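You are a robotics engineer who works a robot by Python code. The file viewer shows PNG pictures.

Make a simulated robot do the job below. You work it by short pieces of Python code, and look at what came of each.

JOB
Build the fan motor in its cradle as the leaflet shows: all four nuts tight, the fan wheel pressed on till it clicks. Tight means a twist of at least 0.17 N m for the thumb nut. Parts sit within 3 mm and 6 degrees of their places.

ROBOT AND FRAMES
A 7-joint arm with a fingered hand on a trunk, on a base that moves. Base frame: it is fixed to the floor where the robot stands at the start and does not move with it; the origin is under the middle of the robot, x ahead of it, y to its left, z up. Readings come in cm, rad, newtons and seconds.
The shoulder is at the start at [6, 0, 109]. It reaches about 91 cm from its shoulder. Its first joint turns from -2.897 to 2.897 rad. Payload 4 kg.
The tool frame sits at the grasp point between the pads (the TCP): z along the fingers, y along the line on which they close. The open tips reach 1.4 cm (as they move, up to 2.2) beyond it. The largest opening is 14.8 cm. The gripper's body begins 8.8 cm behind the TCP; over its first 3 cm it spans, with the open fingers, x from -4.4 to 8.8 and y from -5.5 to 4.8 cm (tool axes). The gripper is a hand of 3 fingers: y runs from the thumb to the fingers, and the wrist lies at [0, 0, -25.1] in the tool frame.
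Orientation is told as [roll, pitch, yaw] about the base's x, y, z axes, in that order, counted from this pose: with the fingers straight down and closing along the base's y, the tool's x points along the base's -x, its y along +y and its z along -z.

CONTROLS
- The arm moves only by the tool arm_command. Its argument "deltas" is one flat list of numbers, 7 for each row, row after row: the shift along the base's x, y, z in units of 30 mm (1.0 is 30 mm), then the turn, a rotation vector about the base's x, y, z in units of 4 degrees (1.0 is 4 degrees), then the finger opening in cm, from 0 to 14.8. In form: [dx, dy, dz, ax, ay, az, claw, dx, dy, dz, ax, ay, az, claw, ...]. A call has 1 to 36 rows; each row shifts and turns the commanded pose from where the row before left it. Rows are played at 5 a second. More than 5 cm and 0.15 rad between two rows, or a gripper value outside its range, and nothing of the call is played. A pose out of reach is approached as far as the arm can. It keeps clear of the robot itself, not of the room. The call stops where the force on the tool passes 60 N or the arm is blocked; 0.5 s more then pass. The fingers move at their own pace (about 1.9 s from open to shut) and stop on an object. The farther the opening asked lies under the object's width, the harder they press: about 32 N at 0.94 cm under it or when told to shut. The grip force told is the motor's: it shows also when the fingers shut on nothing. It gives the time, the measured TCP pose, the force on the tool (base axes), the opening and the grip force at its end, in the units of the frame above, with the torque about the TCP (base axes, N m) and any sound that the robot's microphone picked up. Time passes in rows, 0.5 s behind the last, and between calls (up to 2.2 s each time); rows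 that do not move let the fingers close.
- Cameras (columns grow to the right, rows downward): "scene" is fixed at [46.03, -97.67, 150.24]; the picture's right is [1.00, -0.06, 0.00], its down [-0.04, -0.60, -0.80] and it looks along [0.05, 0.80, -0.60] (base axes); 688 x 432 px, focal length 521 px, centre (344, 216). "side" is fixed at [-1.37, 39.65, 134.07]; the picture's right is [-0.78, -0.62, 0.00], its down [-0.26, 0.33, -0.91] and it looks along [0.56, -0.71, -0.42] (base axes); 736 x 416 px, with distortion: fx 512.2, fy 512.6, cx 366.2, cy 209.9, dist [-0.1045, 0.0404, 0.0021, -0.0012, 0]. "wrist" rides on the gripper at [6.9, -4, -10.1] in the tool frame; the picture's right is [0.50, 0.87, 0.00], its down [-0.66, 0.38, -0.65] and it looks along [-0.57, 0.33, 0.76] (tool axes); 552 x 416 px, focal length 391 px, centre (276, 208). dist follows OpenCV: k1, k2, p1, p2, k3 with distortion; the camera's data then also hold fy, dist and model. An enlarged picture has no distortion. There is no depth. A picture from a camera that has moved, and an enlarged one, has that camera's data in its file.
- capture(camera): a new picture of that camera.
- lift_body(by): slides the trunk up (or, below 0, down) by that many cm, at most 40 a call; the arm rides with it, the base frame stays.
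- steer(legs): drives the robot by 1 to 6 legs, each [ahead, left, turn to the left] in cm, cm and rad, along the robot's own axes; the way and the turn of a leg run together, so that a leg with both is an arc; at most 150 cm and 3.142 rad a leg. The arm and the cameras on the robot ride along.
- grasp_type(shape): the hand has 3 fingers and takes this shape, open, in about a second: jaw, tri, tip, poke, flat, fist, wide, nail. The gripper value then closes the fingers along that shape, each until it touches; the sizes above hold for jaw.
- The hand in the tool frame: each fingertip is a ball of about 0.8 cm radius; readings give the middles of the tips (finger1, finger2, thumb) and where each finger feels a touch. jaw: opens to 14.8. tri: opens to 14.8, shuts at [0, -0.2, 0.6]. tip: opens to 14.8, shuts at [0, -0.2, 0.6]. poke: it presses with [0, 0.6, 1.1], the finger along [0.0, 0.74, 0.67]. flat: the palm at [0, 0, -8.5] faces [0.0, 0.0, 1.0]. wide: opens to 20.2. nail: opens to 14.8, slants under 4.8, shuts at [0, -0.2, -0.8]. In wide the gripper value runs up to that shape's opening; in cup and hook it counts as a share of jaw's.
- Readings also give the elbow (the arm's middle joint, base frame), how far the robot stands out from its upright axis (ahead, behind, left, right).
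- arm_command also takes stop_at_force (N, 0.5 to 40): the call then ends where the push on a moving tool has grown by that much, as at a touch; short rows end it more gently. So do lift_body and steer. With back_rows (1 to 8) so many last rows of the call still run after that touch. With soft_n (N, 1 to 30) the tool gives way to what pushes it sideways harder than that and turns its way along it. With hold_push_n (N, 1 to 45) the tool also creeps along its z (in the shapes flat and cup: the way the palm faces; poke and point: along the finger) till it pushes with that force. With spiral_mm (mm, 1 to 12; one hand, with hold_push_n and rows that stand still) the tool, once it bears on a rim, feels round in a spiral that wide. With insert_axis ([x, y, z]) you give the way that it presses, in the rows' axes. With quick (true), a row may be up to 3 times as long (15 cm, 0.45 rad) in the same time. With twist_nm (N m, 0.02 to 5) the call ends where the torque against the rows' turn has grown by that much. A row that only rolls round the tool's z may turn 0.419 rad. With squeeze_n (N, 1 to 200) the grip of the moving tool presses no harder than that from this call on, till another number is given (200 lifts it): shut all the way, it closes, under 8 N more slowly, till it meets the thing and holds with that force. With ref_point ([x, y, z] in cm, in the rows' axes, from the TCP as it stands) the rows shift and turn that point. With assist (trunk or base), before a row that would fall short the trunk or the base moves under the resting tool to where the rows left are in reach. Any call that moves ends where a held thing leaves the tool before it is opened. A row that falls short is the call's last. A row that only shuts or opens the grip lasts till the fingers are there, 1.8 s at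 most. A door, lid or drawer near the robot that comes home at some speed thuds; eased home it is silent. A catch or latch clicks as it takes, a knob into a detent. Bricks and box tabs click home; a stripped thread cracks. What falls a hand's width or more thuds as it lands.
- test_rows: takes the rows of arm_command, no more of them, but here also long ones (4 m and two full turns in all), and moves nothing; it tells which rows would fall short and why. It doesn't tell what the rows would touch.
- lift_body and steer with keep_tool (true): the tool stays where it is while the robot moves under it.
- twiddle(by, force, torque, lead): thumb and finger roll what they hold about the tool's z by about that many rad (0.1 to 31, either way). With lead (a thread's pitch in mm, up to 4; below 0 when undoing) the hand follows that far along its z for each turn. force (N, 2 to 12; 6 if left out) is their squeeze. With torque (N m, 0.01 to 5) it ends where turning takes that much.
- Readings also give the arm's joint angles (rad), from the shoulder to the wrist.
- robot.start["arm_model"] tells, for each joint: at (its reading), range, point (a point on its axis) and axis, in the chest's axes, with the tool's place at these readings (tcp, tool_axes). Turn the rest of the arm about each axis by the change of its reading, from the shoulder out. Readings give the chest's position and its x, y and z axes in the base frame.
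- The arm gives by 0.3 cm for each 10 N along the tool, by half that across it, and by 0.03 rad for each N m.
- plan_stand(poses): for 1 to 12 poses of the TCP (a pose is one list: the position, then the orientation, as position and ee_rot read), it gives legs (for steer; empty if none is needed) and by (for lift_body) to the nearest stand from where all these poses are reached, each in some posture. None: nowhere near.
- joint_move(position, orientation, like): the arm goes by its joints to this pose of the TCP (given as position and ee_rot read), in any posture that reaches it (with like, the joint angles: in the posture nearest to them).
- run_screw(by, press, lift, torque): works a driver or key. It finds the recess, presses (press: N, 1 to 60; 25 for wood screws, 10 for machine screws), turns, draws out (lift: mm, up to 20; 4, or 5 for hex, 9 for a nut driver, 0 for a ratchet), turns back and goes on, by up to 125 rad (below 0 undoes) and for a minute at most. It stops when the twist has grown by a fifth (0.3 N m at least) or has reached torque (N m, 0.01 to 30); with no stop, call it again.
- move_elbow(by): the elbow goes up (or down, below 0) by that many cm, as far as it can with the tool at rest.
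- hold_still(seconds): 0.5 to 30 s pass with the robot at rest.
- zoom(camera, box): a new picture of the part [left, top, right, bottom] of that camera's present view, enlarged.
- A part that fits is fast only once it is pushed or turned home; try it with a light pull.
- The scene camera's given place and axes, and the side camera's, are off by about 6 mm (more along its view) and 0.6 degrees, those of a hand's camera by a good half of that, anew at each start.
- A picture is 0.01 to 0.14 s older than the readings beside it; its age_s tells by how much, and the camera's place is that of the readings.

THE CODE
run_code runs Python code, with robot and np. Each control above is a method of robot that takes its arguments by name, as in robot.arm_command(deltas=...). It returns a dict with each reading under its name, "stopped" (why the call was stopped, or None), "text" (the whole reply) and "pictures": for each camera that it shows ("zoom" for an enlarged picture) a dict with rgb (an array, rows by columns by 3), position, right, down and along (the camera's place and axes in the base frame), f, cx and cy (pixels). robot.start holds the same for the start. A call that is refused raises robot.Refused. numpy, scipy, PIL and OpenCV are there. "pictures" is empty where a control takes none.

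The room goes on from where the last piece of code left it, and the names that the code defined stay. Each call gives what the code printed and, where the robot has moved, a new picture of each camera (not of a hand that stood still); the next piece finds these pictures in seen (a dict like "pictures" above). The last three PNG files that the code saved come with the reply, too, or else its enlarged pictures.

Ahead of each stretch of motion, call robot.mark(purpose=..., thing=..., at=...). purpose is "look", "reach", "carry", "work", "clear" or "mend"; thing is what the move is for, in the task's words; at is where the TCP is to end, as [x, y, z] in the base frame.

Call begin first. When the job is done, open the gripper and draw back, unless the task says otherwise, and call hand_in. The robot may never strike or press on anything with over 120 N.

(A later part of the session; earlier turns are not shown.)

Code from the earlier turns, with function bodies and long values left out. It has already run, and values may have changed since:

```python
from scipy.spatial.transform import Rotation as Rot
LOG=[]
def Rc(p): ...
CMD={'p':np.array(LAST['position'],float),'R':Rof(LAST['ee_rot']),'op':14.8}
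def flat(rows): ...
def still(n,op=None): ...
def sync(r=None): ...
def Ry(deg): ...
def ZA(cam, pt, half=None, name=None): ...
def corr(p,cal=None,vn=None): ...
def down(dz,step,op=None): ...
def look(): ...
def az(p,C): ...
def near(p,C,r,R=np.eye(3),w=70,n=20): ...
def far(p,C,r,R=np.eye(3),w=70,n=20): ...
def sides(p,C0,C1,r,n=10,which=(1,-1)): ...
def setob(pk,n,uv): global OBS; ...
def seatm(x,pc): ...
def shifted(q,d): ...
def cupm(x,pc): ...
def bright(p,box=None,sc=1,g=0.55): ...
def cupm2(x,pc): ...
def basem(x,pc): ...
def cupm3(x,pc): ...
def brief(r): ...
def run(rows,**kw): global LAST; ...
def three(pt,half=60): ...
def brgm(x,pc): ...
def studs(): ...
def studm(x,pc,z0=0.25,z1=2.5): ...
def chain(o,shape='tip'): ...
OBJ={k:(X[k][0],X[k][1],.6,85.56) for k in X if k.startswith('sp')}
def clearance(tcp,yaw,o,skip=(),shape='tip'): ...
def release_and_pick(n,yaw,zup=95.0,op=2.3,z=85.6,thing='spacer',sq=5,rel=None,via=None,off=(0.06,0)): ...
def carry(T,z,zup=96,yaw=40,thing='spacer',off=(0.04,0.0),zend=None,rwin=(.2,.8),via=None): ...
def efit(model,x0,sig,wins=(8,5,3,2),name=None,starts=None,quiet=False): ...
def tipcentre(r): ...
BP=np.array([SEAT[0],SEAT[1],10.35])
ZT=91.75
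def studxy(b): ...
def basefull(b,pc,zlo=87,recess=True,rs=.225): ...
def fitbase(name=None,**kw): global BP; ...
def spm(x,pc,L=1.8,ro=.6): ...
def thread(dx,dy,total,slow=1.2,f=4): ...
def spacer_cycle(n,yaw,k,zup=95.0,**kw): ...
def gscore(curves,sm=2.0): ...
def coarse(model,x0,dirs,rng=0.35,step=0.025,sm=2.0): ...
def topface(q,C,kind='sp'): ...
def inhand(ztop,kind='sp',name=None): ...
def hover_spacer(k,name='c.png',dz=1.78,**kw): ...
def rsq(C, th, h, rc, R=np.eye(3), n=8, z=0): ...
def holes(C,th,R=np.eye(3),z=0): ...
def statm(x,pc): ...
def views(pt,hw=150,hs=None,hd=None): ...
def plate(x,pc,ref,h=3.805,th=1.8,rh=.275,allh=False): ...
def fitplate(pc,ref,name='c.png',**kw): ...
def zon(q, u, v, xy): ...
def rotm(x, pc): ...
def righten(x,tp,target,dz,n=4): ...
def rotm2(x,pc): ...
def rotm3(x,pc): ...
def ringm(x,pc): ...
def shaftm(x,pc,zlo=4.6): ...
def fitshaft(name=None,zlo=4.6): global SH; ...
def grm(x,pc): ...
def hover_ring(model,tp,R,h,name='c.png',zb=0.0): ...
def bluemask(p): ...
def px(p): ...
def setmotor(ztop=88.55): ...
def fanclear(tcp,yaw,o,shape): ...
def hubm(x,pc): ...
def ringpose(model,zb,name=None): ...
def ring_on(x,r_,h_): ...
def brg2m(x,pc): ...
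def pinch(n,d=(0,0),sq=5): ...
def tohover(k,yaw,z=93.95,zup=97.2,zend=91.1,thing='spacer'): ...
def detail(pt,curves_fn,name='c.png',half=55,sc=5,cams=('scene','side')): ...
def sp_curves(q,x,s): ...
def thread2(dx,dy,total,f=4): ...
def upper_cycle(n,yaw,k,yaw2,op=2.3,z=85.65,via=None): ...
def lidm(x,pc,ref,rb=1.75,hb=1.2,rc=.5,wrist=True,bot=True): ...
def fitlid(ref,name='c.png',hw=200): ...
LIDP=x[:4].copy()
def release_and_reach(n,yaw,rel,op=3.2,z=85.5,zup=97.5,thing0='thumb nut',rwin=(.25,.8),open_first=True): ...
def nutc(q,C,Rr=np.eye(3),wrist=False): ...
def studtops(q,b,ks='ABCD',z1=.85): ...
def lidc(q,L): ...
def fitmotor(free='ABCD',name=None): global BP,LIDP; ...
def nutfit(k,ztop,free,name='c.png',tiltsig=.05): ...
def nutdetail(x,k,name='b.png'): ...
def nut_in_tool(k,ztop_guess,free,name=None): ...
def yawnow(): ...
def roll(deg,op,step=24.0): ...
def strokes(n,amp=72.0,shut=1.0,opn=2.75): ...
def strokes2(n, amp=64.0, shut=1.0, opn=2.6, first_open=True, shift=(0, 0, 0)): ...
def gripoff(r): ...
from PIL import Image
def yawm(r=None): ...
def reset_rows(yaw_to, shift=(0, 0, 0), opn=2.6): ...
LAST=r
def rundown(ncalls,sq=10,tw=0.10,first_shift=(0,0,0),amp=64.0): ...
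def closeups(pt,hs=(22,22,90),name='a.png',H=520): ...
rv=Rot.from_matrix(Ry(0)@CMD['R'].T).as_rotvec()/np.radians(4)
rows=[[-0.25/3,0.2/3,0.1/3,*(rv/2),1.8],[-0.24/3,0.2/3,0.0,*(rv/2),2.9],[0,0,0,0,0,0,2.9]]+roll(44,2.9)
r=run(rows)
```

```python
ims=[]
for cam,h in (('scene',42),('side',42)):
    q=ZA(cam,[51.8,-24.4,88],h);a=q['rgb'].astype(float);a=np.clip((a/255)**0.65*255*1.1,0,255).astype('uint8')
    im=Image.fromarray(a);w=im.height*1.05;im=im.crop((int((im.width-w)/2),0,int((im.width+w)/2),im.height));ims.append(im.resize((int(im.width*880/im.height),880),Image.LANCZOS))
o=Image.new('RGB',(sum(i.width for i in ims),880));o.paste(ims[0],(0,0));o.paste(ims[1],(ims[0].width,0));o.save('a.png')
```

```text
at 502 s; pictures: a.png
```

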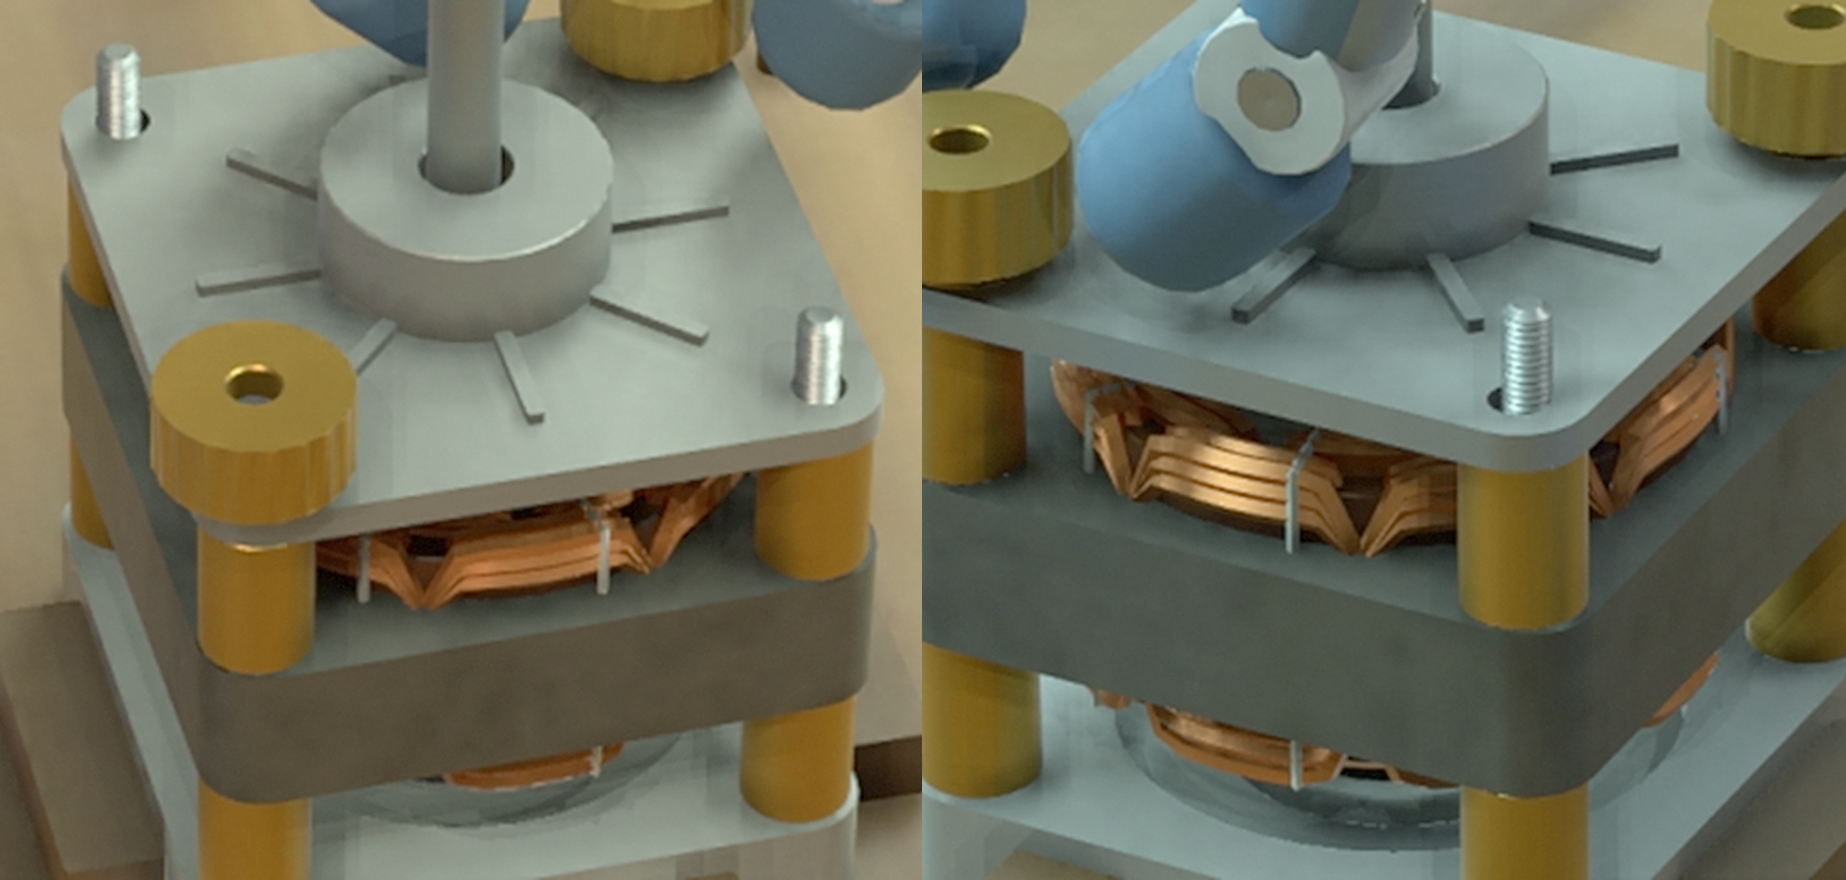

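```python
BP=np.array([LIDP[0]-0.05,LIDP[1],LIDP[3]+0.3]);fitmotor('AC')
rows=[[-0.07/3,-0.08/3,-0.15/3,0,0,0,2.9]]*2+down(0.4,0.08)
r=run(rows,stop_at_force=2.0)
x,o=nut_in_tool('B',91.98,'AC');print(CMD['p'],yawnow())
```

```text
fit n 197 of 224 inliers 181 med 0.27
base [ 51.755 -24.409  11.319] lid [ 51.803 -24.43   90.742  10.662]
t=504.0 position: [54.15, -20.65, 92.15] | force: [0.1, -0.2, 1.3] | ft_torque: [-0.01, 0.02, 0.0] | opening: 3.07 | gripper_force: 0.1 | fingertips: [[1.95, 1.1, 0.66], [-1.93, 1.07, 0.56], [0.07, -2.32, 0.55]] | touch: [[1.79, 1.18, 1.5], -, -]
  meas-cmd [-0.07  0.37  0.03] [-0.008  0.004  0.006]
  fit n 193 of 224 inliers 169 med 0.27
base [ 51.752 -24.428  11.098] lid [ 51.794 -24.439  90.742  10.698]
Traceback (most recent call last):
  File "code104", line 5, in nut_in_tool
    x,off=nutfit(k,ztop_guess,free,tiltsig=.01);tp,R=tpose(vkey(CUR['wrist']));t=tp+x[5:8]
          ~~~~~~^^^^^^^^^^^^^^^^^^^^^^^^^^^^^^^
  File "code100", line 23, in nutfit
    pc=three(np.r_[tp[:2],ztop-.5],60);pw=corr(CUR['wrist']);pw['_c']={};pw2=corr(ZA('wrist',[(BP[0]+s[0])/2,(BP[1]+s[1])/2,91],190));pw2['_c']={}
                                                                             ~~~~^^^^^^^^^^^^^^^^^^^^^^^^^^^^^^^^^^^^^^^^^^^^^^^^^^^^
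  File "code19", line 17, in corr
    tp,Rt=tpose(vkey(p),vn);pos=tp+Rt@MN;R=Rt@RM
          ~~~~~^^^^^^^^^^^^
  File "code19", line 9, in tpose
    tp,R=TV[k];n=(vn if vn is not None else VN).get(k)
         ~~^^^
KeyError: (np.float64(52.1), np.float64(-28.18), np.float64(102.32))
at 506 s; pictures: scene, wrist, side, 756_zoom.png, 757_zoom.png, 758_zoom.png
```

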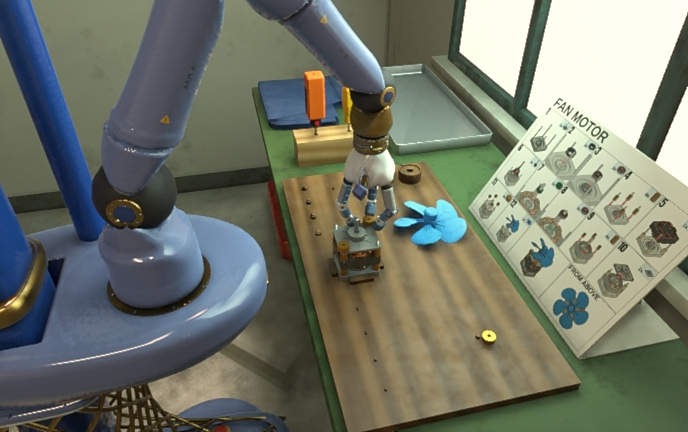

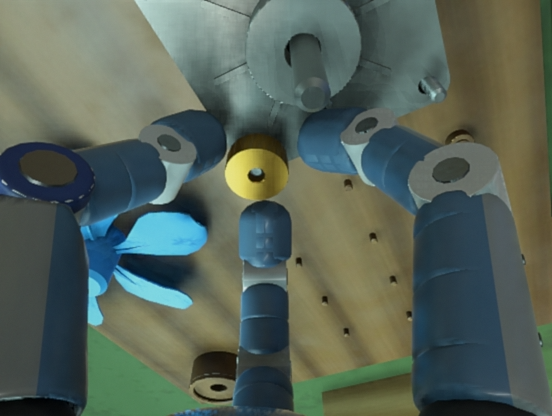

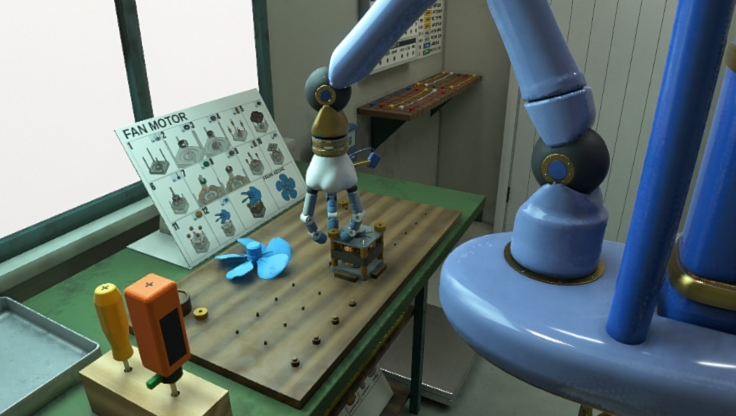

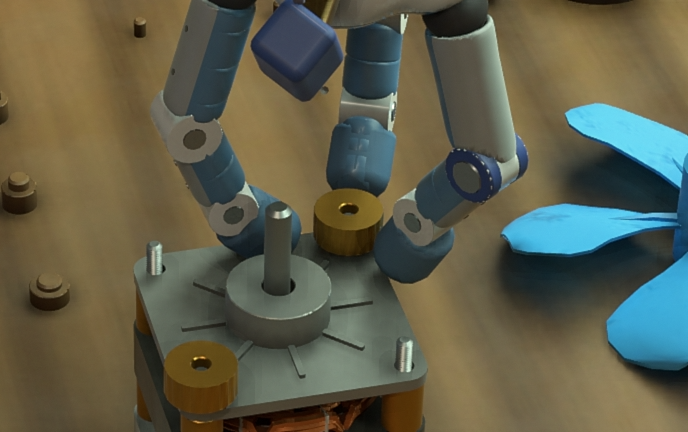

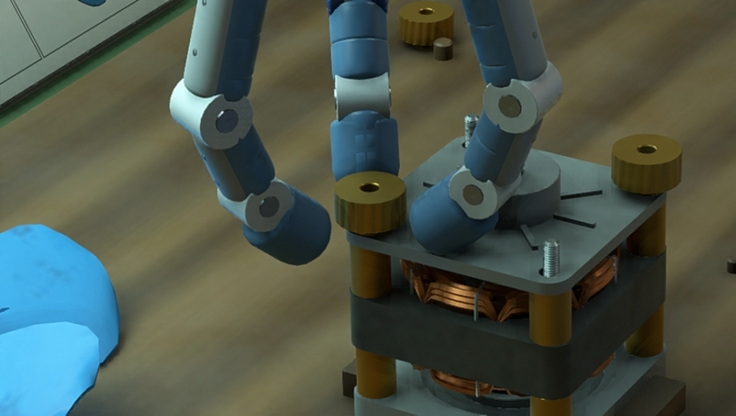

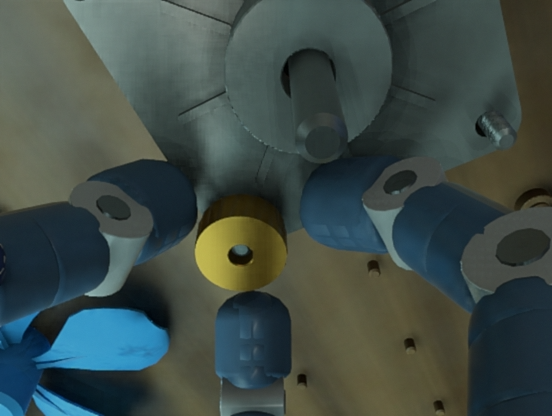

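```python
x,o=nut_in_tool('B',91.98,'AC');print(CMD['p'],yawnow());tp,R=look();print(tp)
```

```text
fit n 177 of 224 inliers 141 med 0.36
base [ 51.84  -24.617  10.353] lid [ 51.827 -24.472  90.742   8.812]
  fit n 38 of 76 inliers 38 med 0.26
  fit n 211 of 266 inliers 190 med 0.3
nut top [ 54.365 -20.931  92.002] tilt [ 0.021 -0.019] shift [ 0.006 -0.004  0.094] bottom-stud [ 0.055  0.102 -1.048]
nut-tool [ 0.175 -0.3   -0.263] tool [ 54.19  -20.632  92.265]
[ 54.22 -21.02  92.12] 43.99999999999999
[ 54.184 -20.628  92.171]
at 514 s; pictures: none, as the robot has not moved
```

```python
for i in range(3):
    c=robot.capture(camera='wrist');print({k:v for k,v in c.items() if k not in('pictures',)}, c['pictures']['wrist']['position'])
    BP=np.array([LIDP[0]-0.05,LIDP[1],LIDP[3]+0.5]);fitmotor('AC')
closeups(np.r_[51.8,-24.4,87.5],(55,55,250),H=520)
```

```text
{'stopped': None, 'text': 'taken', 'taken': ''} [ 52.11 -28.18 102.32]
  fit n 196 of 224 inliers 168 med 0.29
base [ 51.786 -24.449   9.353] lid [ 51.826 -24.471  90.742   8.714]
{'stopped': None, 'text': 'taken', 'taken': ''} [ 52.11 -28.18 102.32]
  fit n 195 of 224 inliers 169 med 0.28
base [ 51.784 -24.452   9.323] lid [ 51.825 -24.47   90.742   8.691]
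{'stopped': None, 'text': 'taken', 'taken': ''} [ 52.11 -28.18 102.32]
  fit n 196 of 224 inliers 170 med 0.32
base [ 51.784 -24.45    9.326] lid [ 51.824 -24.468  90.742   8.673]
at 520 s; pictures: a.png
```

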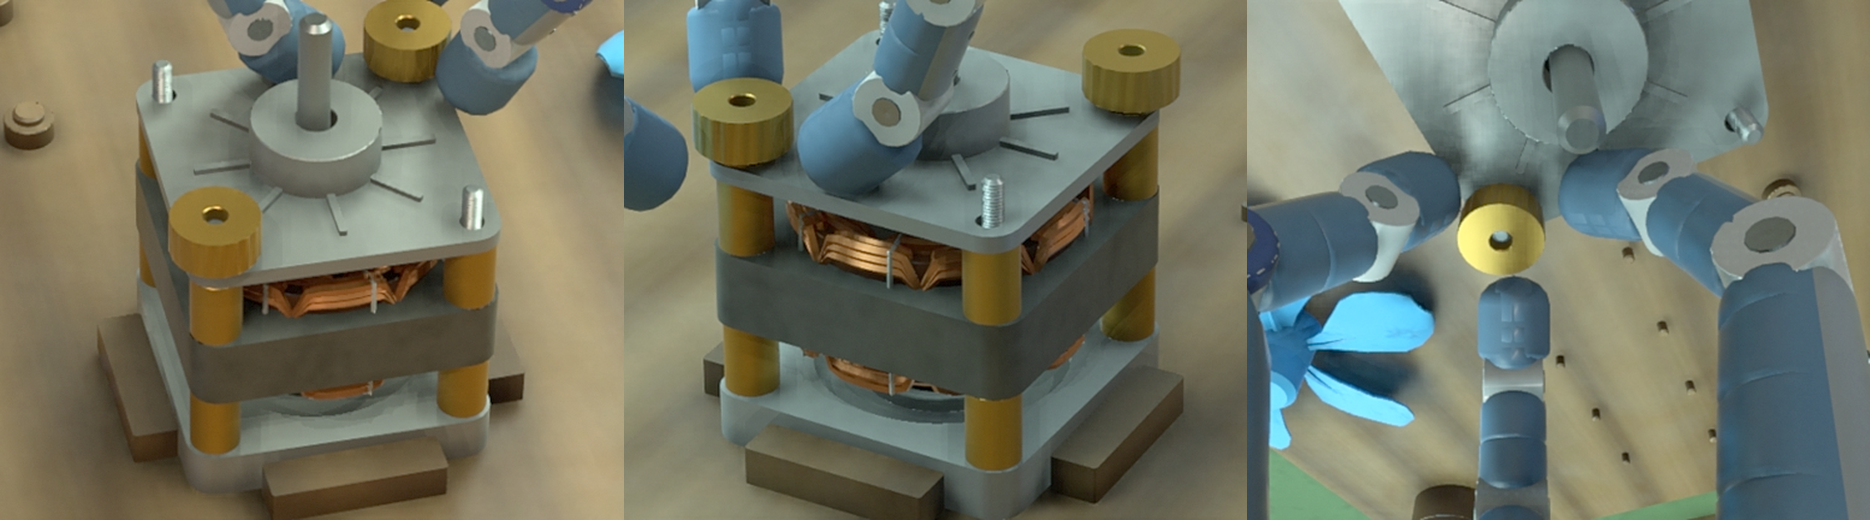

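```python
CMD['p']=np.array([54.19,-20.63,92.2])
rv=np.array([0.006,-0.003,0])/np.radians(4)
r=robot.arm_command(deltas=flat([[0.17/3,-0.28/3,0.1/3,*rv,2.6],[0,0,0,0,0,0,0.0]]),squeeze_n=18);LAST=r
CMD['p']+=[.17,-.28,.1];CMD['op']=0.0
print(r['text']);d=gripoff(r)
```

```text
t: 523.6
position: [54.35, -20.97, 92.09]
ee_rot: [0.005, -0.002, 0.773]
force: [-1.5, 0.8, -0.1]
ft_torque: [0.01, 0.02, -0.02]
opening: 2.64
gripper_force: 17.9
shape: tip
fingertips: [[1.27, 0.79, 0.33], [-1.45, 0.75, 0.46], [0.03, -1.53, 0.32]]
touch: [[0.89, 0.51, 0.26], [-0.98, 0.65, 0.32], [-0.15, -1.06, 0.33]]
joint angles: [0.213, 0.361, 0.476, 2.119, -0.246, 0.714, -1.731]
elbow: [34.35, -33.92, 139.45]
joints allow a turn about the tool's z of: [5.934, -2.094]
trunk travel left (down, up): [-52.6, 6.4]
robot x, y, heading: [13.31, -36.65, 0.185]
stands out: [48.6, 32.8, 32.4, 32.5]
chest position: [13.43, -36.32, 109.06]
chest axes: [[0.9828, 0.1845, -0.0001], [-0.1845, 0.9828, -0.0003], [0.0, 0.0003, 1.0]]
nut-TCP by tips [0.043 0.069] force [-1.5, 0.8, -0.1] tq [0.01, 0.02, -0.02]
at 524 s; pictures: scene, wrist, side
```

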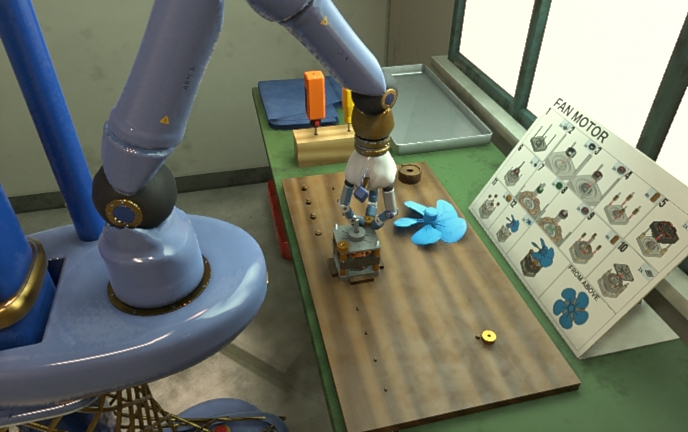

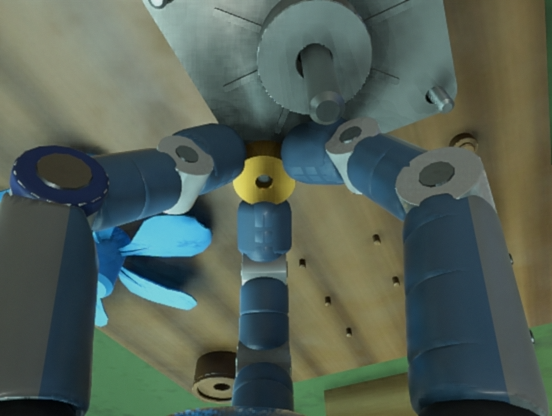

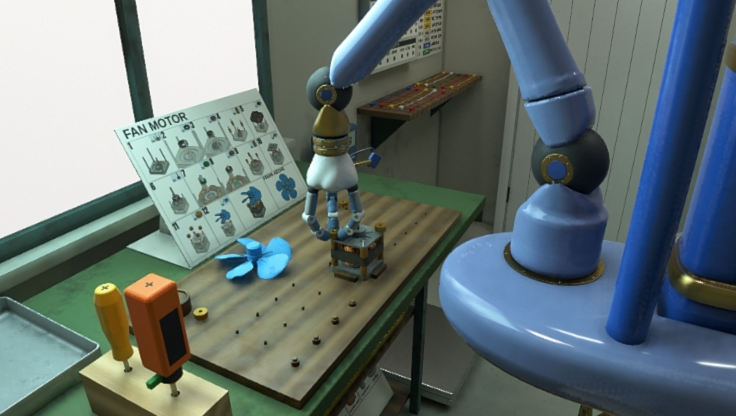

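```python
robot.mark(purpose='work',thing='thumb nut',at=[54.35,-20.95,92.15])
r=run(roll(-36,0.0,3.0),squeeze_n=18,twist_nm=0.22)
print(r['stopped'],yawm());d=gripoff(r)
```

```text
t=527.3 position: [54.07, -21.05, 92.21] | force: [-2.4, 0.3, 0.8] | ft_torque: [0.02, -0.02, 0.23] | opening: 2.54 | gripper_force: 18.2 | fingertips: [[1.23, 0.61, 0.33], [-1.41, 0.98, 0.44], [-0.05, -1.59, 0.34]] | touch: [[0.76, 0.48, 0.31], [-1.08, 0.63, 0.39], [-0.1, -1.03, 0.36]] | stopped in row 11: the torque grew by the amount asked; the commanded pose is now the measured one
  meas-cmd [-0.29 -0.14 -0.09] [ 0.003 -0.006  0.108]
stopped in row 11: the torque grew by the amount asked; the commanded pose is now the measured one 14.209353319244416
nut-TCP by tips [0.206 0.024] force [-2.4, 0.3, 0.8] tq [0.02, -0.02, 0.23]
at 527 s; pictures: scene, wrist, side
```

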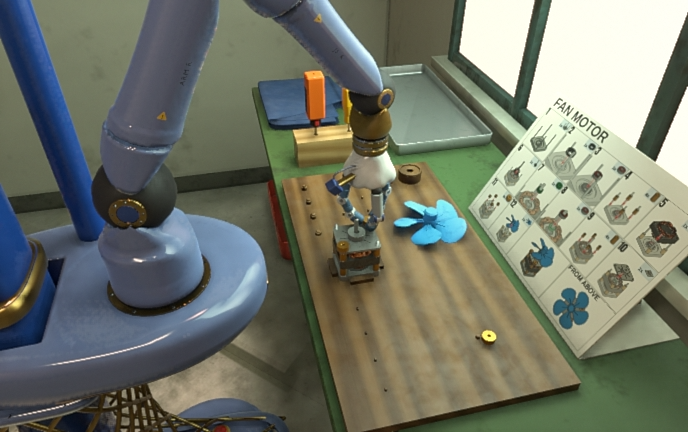

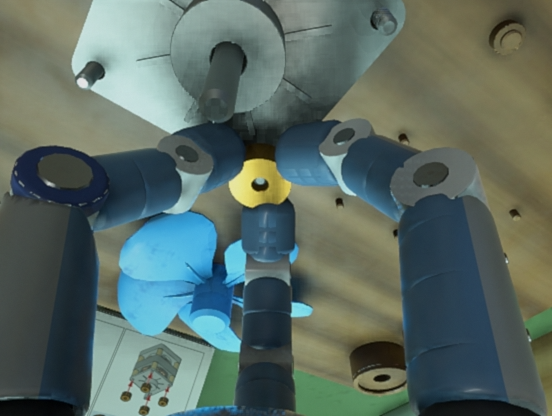

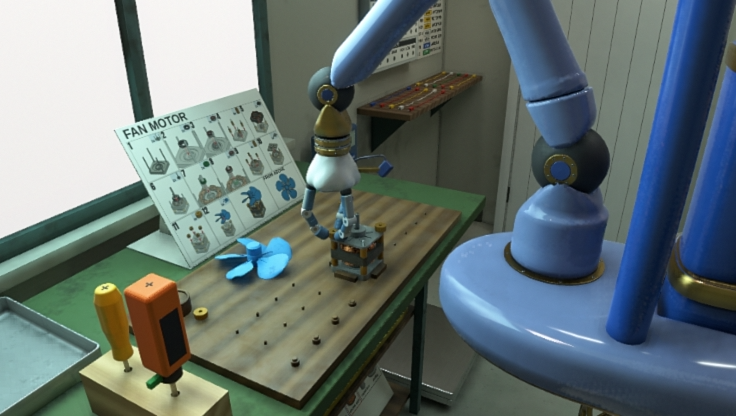

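```python
r=robot.hold_still(seconds=0.5);print(r['ft_torque'],r.get('mean force'));LAST=r;sync()
robot.mark(purpose='clear',thing='thumb nut',at=[54.1,-21.0,97.5])
r=run([[0,0,0,0,0,0,2.9]]);sync()
tp=release_and_reach('nut1',48,2.9,z=85.35,open_first=False)
```

```text
[0.12, -0.01, 0.0] [1.59, 2.66, 2.13]
t=530.0 position: [54.49, -20.94, 92.47] | force: [1.2, 0.1, 0.3] | mean force: [0.95, -0.29, 2.58] | ft_torque: [0.0, -0.02, -0.01] | opening: 3.04 | gripper_force: 0.0 | fingertips: [[2.09, 1.21, 0.6], [-2.04, 1.22, 0.63], [0.06, -2.26, 0.62]]
  meas-cmd [ 0.13 -0.07  0.23] [ 0.001 -0.002 -0.004]
t=533.6 position: [61.47, 3.75, 85.35] | force: [-0.7, 0.4, 0.8] | ft_torque: [-0.03, 0.03, 0.03] | opening: 3.24 | gripper_force: 0.1 | fingertips: [[2.09, 1.21, 0.6], [-2.2, 1.15, 0.59], [-0.03, -2.39, 0.56]] | touch: [[1.75, 1.47, 1.42], -, -]
  meas-cmd [-0.16   0.142 -0.12 ] [-0.008  0.002 -0.003]
tool-part [-0.151  0.132] 85.34840097990329
at 534 s; pictures: scene, wrist, side
```

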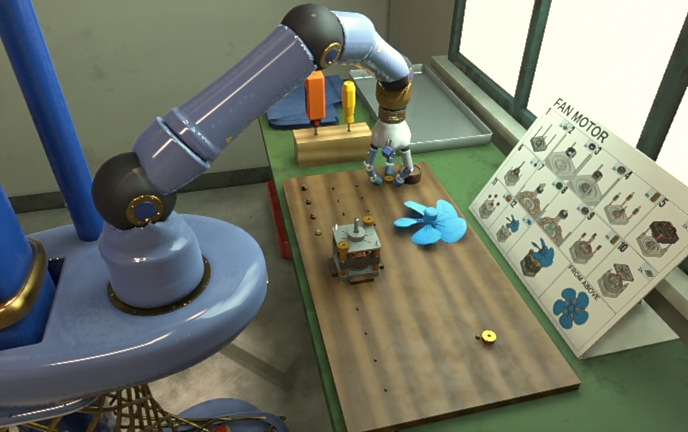

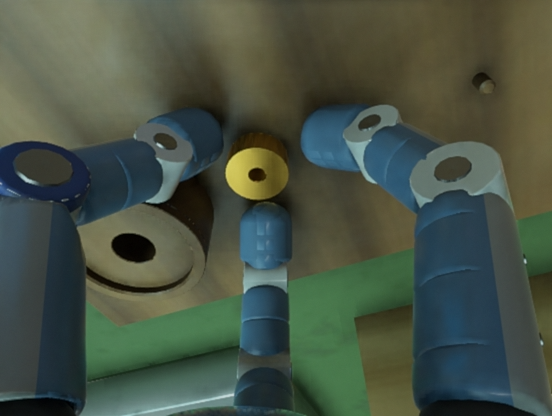

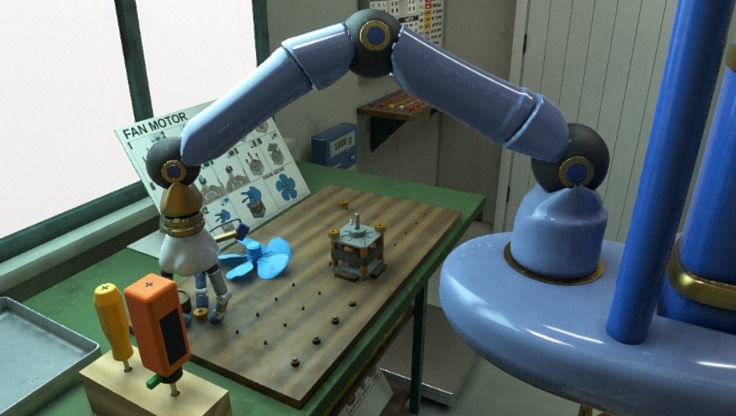

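```python
print([a for a in dir(robot) if not a.startswith('__')])
print([ (l['t'],[s for s in l['text'].split('\n') if 'heard' in s or 'sound' in s]) for l in LOG if 'heard' in l['text'] or 'sound' in l['text']])
BP=np.array([LIDP[0]-0.05,LIDP[1],LIDP[3]+0.5]);fitmotor('AC')
def nutfix(k,z=92.0):
    s=np.r_[studxy(BP)[k],z];pc=[corr(ZA(c,s,None)) for c in('scene','side')]
    for q in pc:q['_c']={}
    m=lambda x:sum([nutc(q,x[:3]) for q in pc],[])
    x=efit(m,s,[.1]*3,wins=(6,4,2),starts=[[0,0,0],[0,0,.1],[0,0,-.1]]);print(k,x);return x
for k in 'BD': nutfix(k)
ims=[]
for cam,h in (('scene',50),('side',50)):
    q=ZA(cam,[51.8,-24.4,89],h);a=q['rgb'].astype(float);a=np.clip((a/255)**0.65*255*1.1,0,255).astype('uint8')
    im=Image.fromarray(a);w=im.height*1.1;im=im.crop((int((im.width-w)/2),0,int((im.width+w)/2),im.height));ims.append(im.resize((int(im.width*850/im.height),850),Image.LANCZOS))
o=Image.new('RGB',(sum(i.width for i in ims),850));o.paste(ims[0],(0,0));o.paste(ims[1],(ims[0].width,0));o.save('a.png')
```

```text
['Refused', '_answer', '_n', 'start']
[(159.0, ['heard: thud'])]
  fit n 207 of 224 inliers 176 med 0.28
base [ 51.773 -24.456   9.423] lid [ 51.819 -24.459  90.742   9.103]
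  fit n 128 of 128 inliers 120 med 0.25
B [ 54.336 -20.902  91.995]
  fit n 127 of 128 inliers 122 med 0.21
D [ 49.235 -28.049  91.992]
at 534 s; pictures: a.png
```

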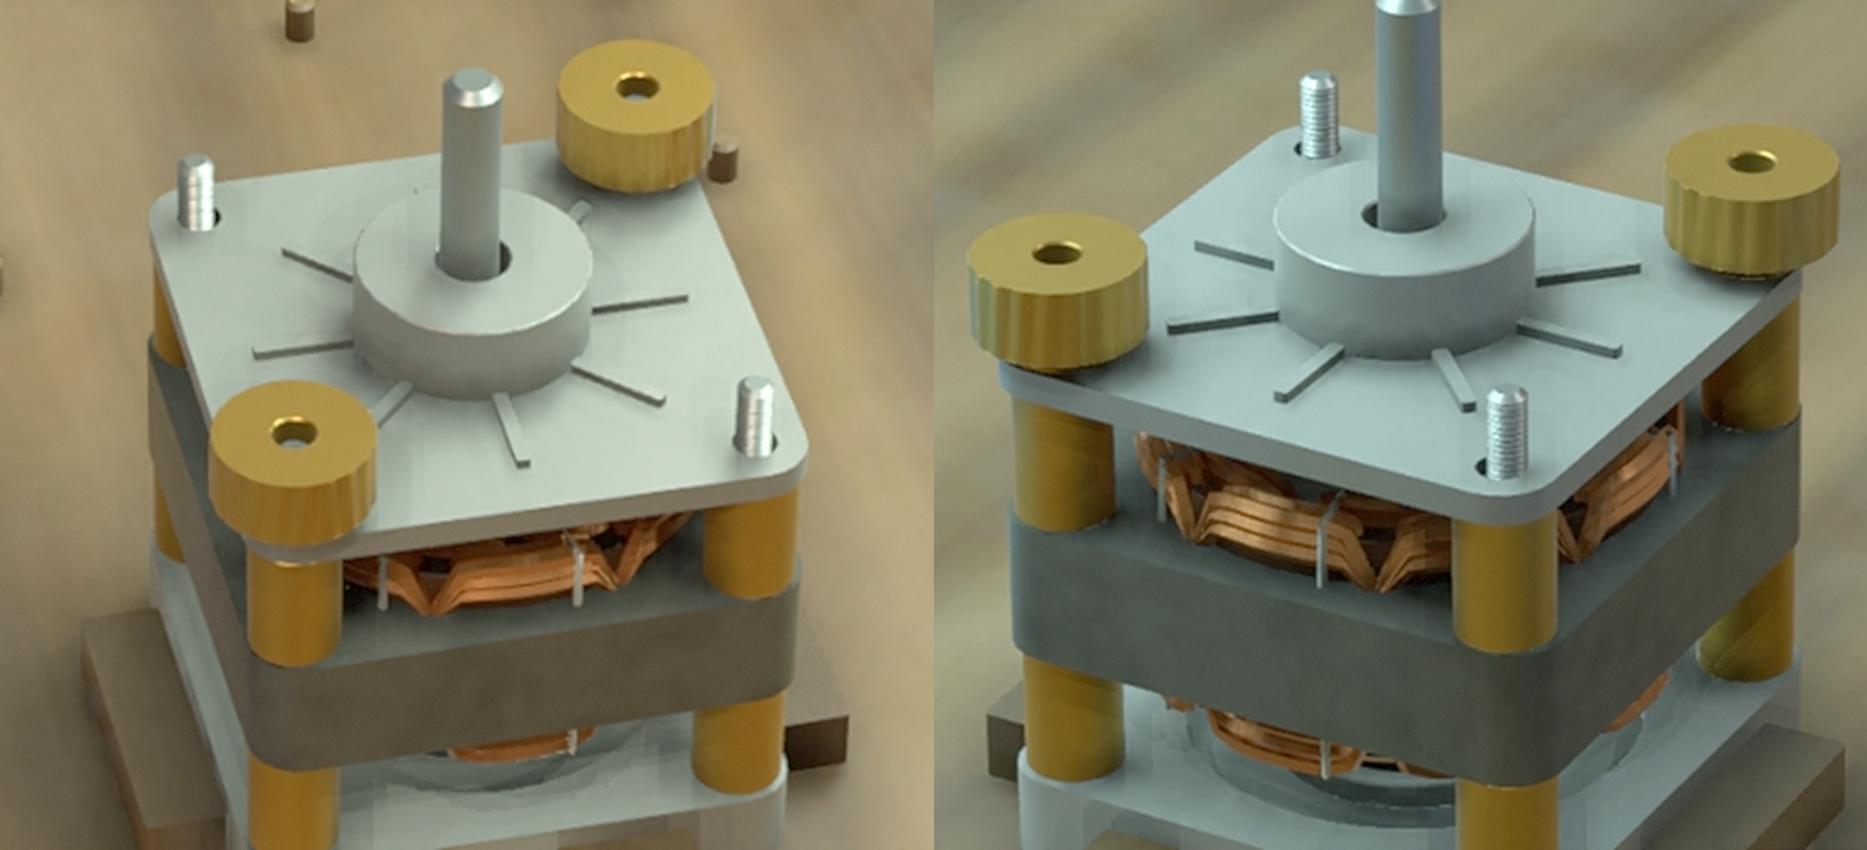

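```python
r=run([[0.17/3,-0.15/3,0.08/3,0,0,0,CMD['op']]]+still(3,0.0),squeeze_n=6);OBJ.pop('nut1',None)
tp,R=look();gz=tp[2]-85.07;print(gz,tipcentre(r))
assert 1.6<r['opening']<2.5 and '-,' not in r['text'].split('touch:')[1].split('\n')[0]
```

```text
t=534.9 position: [61.57, 3.56, 85.3] | force: [-0.5, -0.2, -1.0] | mean force: [-0.23, -0.37, 1.51] | ft_torque: [-0.03, -0.02, 0.02] | opening: 1.98 | gripper_force: 6.5 | fingertips: [[1.39, 0.84, 0.41], [-1.52, 0.82, 0.44], [-0.04, -1.67, 0.5]] | touch: [[0.88, 0.42, 0.56], [-0.88, 0.56, 0.48], [-0.08, -1.16, 0.47]]
  meas-cmd [-0.23   0.102 -0.25 ] [-0.009  0.    -0.003]
0.27063299546203723 [-0.059  0.003]
at 535 s; pictures: scene, wrist, side
```

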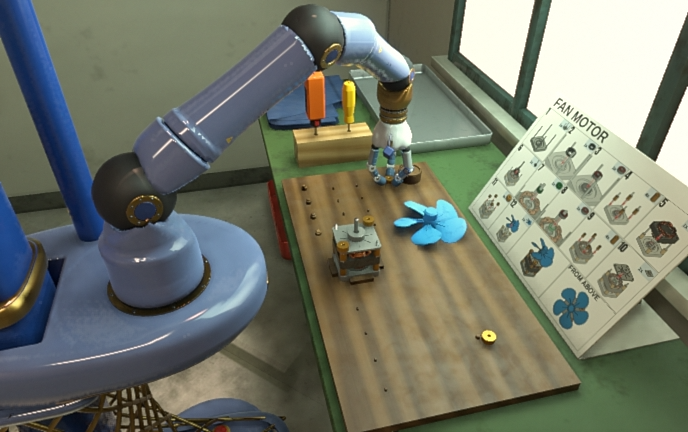

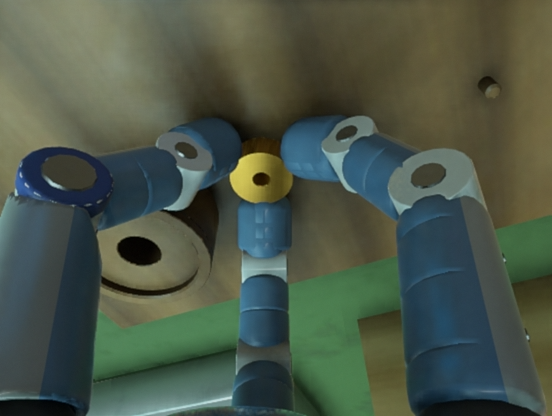

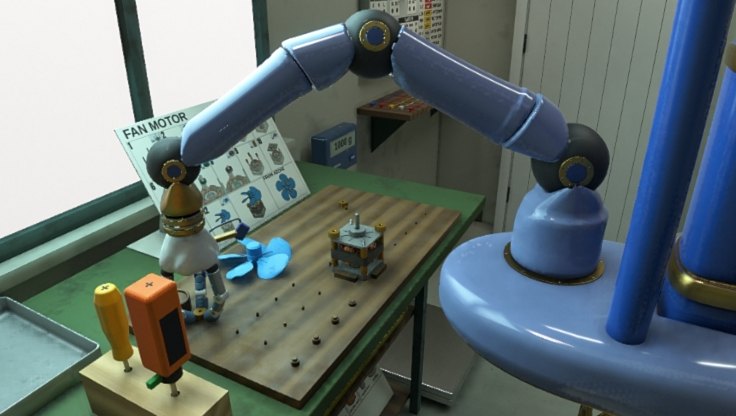

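```python
CMD['p']=CMD['p']+[-.17,.1,-.2];CMD['R']=Rot.from_rotvec([-.007,0,-.003]).as_matrix()@CMD['R']
r=tohover('A',26.5,z=ZT+0.3+1.3+gz+.05,zend=92.6,thing='thumb nut')
x,off=nutfit('A',LAST['position'][2]-gz,'C');nutdetail(x,'A')
```

```text
t=538.6 position: [48.04, -22.01, 93.55] | force: [-0.1, 0.3, -0.2] | ft_torque: [-0.01, -0.02, -0.02] | opening: 1.98 | gripper_force: 6.2 | fingertips: [[1.39, 0.84, 0.41], [-1.52, 0.82, 0.44], [-0.04, -1.67, 0.5]] | touch: [[0.92, 0.39, 0.47], [-1.04, 0.57, 0.46], [-0.02, -1.07, 0.53]]
  meas-cmd [-0.123 -0.084 -0.121] [-0.002  0.008  0.003]
  fit n 134 of 188 inliers 124 med 0.28
base [ 51.769 -24.451   9.432] lid [ 51.824 -24.458  90.742   9.135]
  fit n 49 of 76 inliers 46 med 0.05
  fit n 214 of 266 inliers 179 med 0.43
nut top [ 48.184 -22.24   93.357] tilt [0.024 0.016] shift [ 0.163 -0.054 -0.08 ] bottom-stud [-0.036 -0.309  0.307]
at 539 s; pictures: scene, wrist, side, b.png
```

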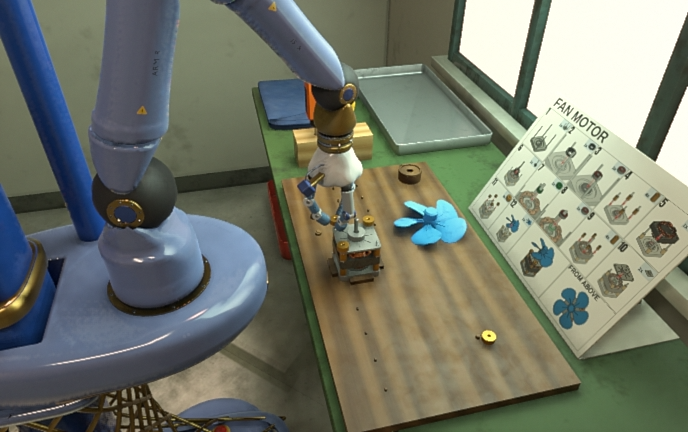

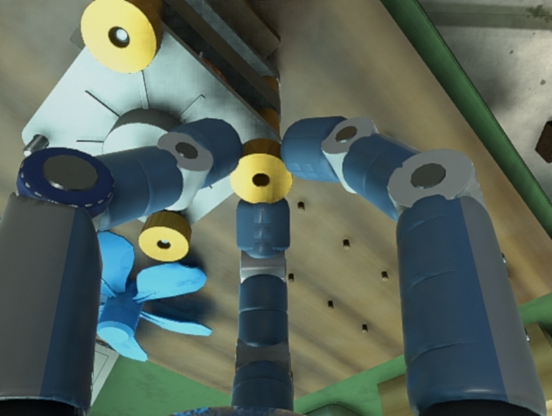

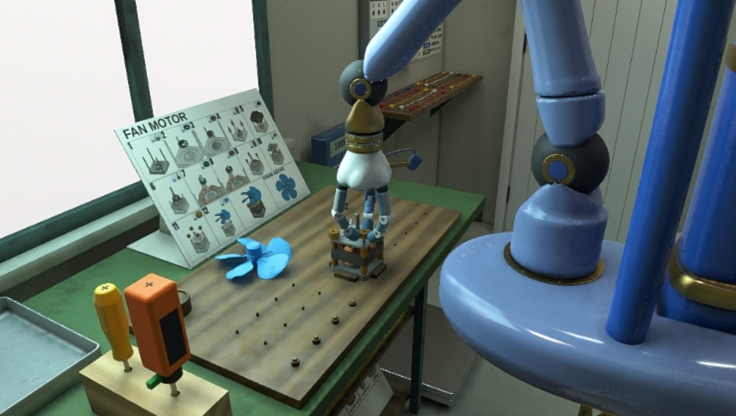

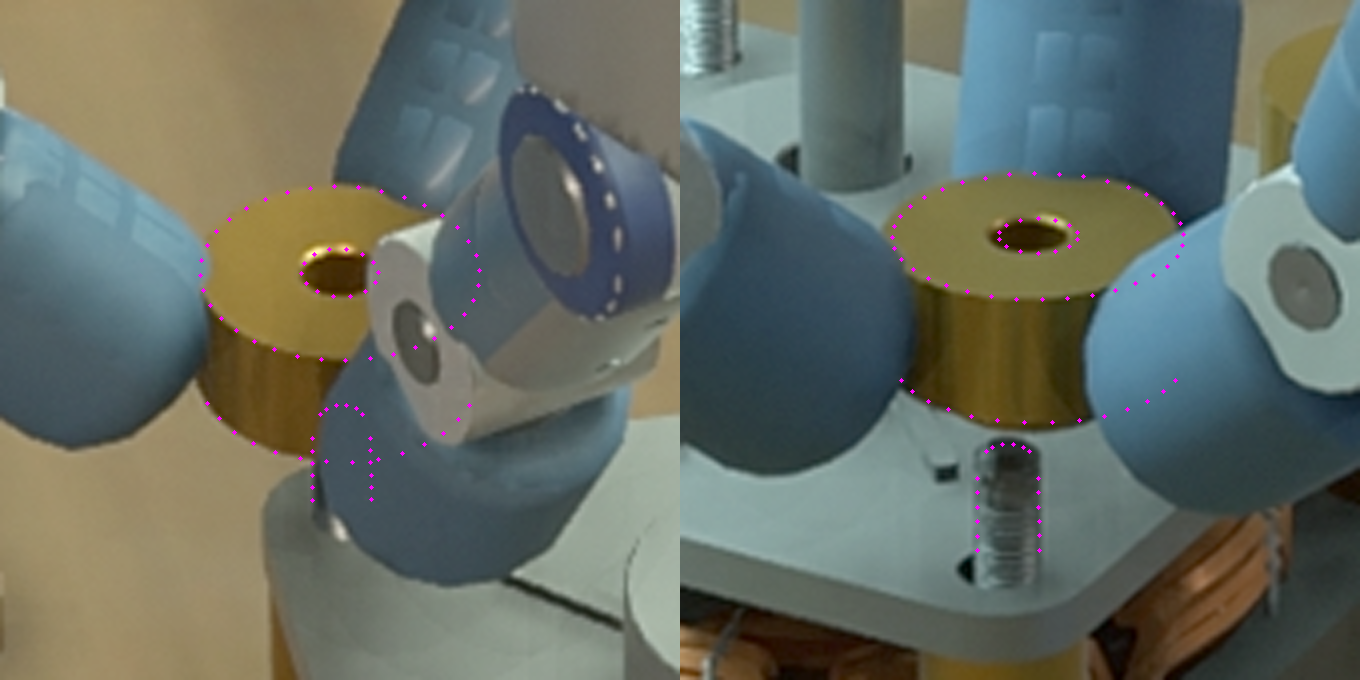

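```python
r=run([[0.03/3,0.24/3,-0.15/3,0,0,0,0.0]])
x,off=nutfit('A',LAST['position'][2]-gz+.05,'C');nutdetail(x,'A')
```

```text
t=539.2 position: [48.13, -21.86, 93.46] | force: [0.0, 0.5, -0.1] | ft_torque: [0.01, 0.04, 0.01] | opening: 1.97 | gripper_force: 6.0 | fingertips: [[1.41, 0.63, 0.66], [-1.39, 0.73, 0.5], [-0.04, -1.67, 0.5]] | touch: [[1.0, 0.41, 0.6], [-0.9, 0.57, 0.52], [-0.03, -1.1, 0.44]]
  meas-cmd [-0.063 -0.174 -0.061] [-0.003  0.008  0.003]
  fit n 132 of 188 inliers 125 med 0.28
base [ 51.767 -24.449   9.442] lid [ 51.826 -24.461  90.742   9.187]
  fit n 46 of 76 inliers 43 med 0.18
  fit n 201 of 266 inliers 171 med 0.43
nut top [ 48.269 -21.989  93.256] tilt [ 0.027 -0.017] shift [ 0.03  -0.021  0.04 ] bottom-stud [ 0.094 -0.058  0.206]
at 539 s; pictures: scene, wrist, side, b.png
```

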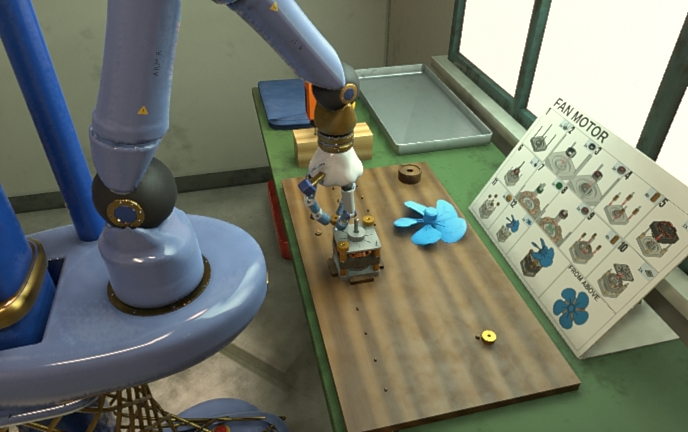

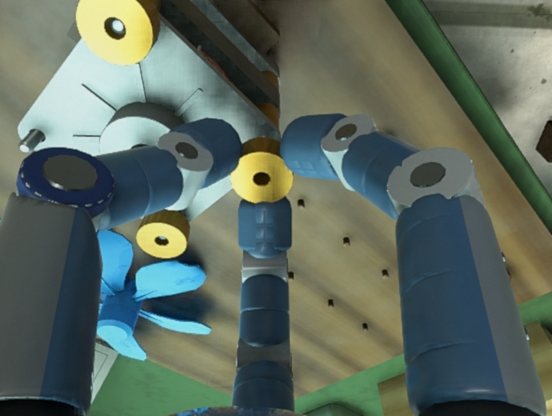

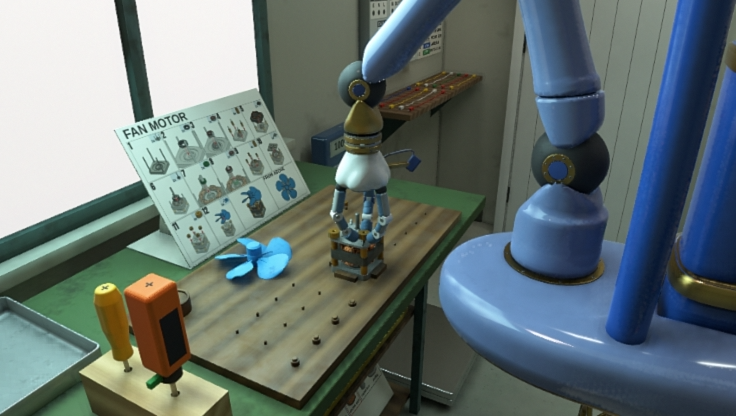

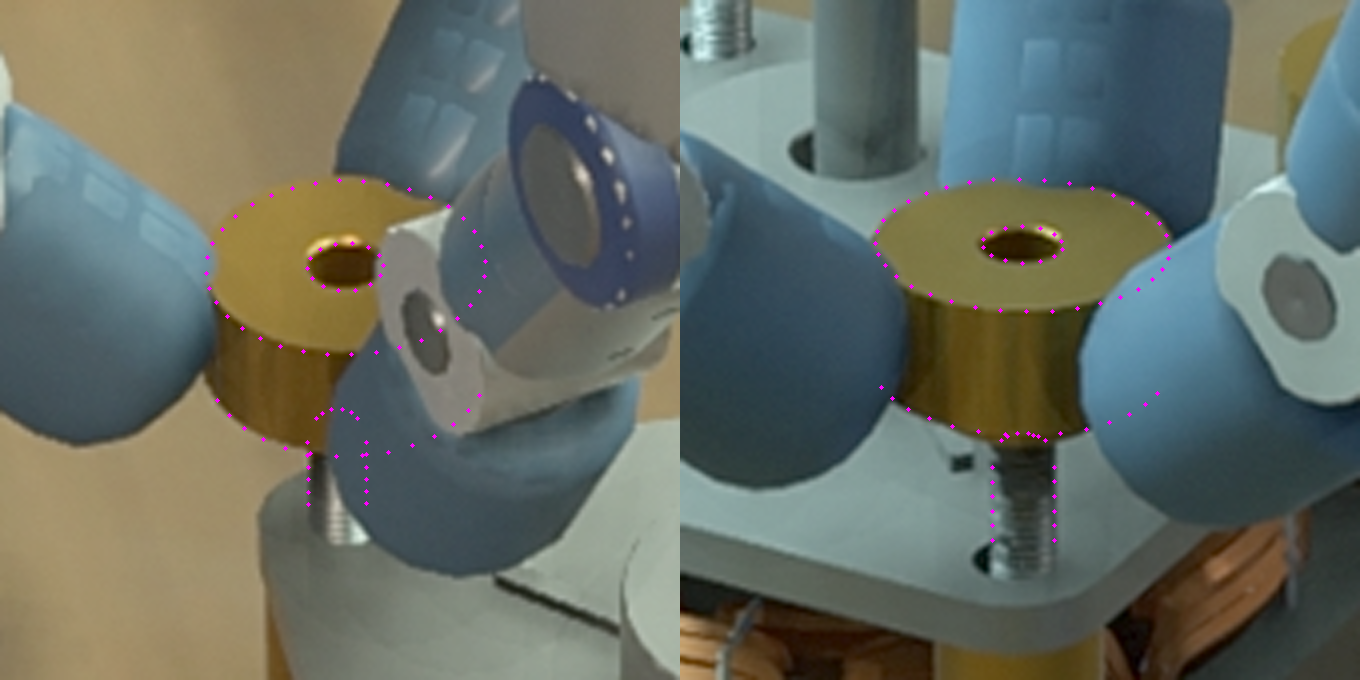

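```python
r=run([[-0.07/3,0.05/3,-0.1/3,0,0,0,0.0]]+down(0.9,.1),stop_at_force=3.0)
x,off=nutfit('A',LAST['position'][2]-.22,'C');d=gripoff(r)
```

```text
t=541.5 position: [48.17, -21.72, 92.62] | force: [1.1, -1.6, 1.7] | ft_torque: [0.0, 0.01, 0.02] | opening: 1.72 | gripper_force: 6.0 | fingertips: [[1.02, 0.62, 0.49], [-1.26, 0.6, 0.46], [0.04, -1.35, 0.5]] | touch: [[0.95, 0.38, 0.47], [-0.91, 0.55, 0.45], [-0.08, -1.19, 0.56]]
  meas-cmd [ 0.047 -0.084  0.099] [-0.002  0.008  0.003]
  fit n 146 of 188 inliers 129 med 0.3
base [ 51.761 -24.442   9.466] lid [ 51.827 -24.449  90.742   9.178]
  fit n 51 of 76 inliers 44 med 0.18
  fit n 179 of 266 inliers 151 med 0.35
nut top [ 48.241 -21.929  92.32 ] tilt [ 0.034 -0.023] shift [ 0.001 -0.069  0.01 ] bottom-stud [ 0.082  0.008 -0.728]
nut-TCP by tips [0.122 0.012] force [1.1, -1.6, 1.7] tq [0.0, 0.01, 0.02]
at 541 s; pictures: scene, wrist, side
```

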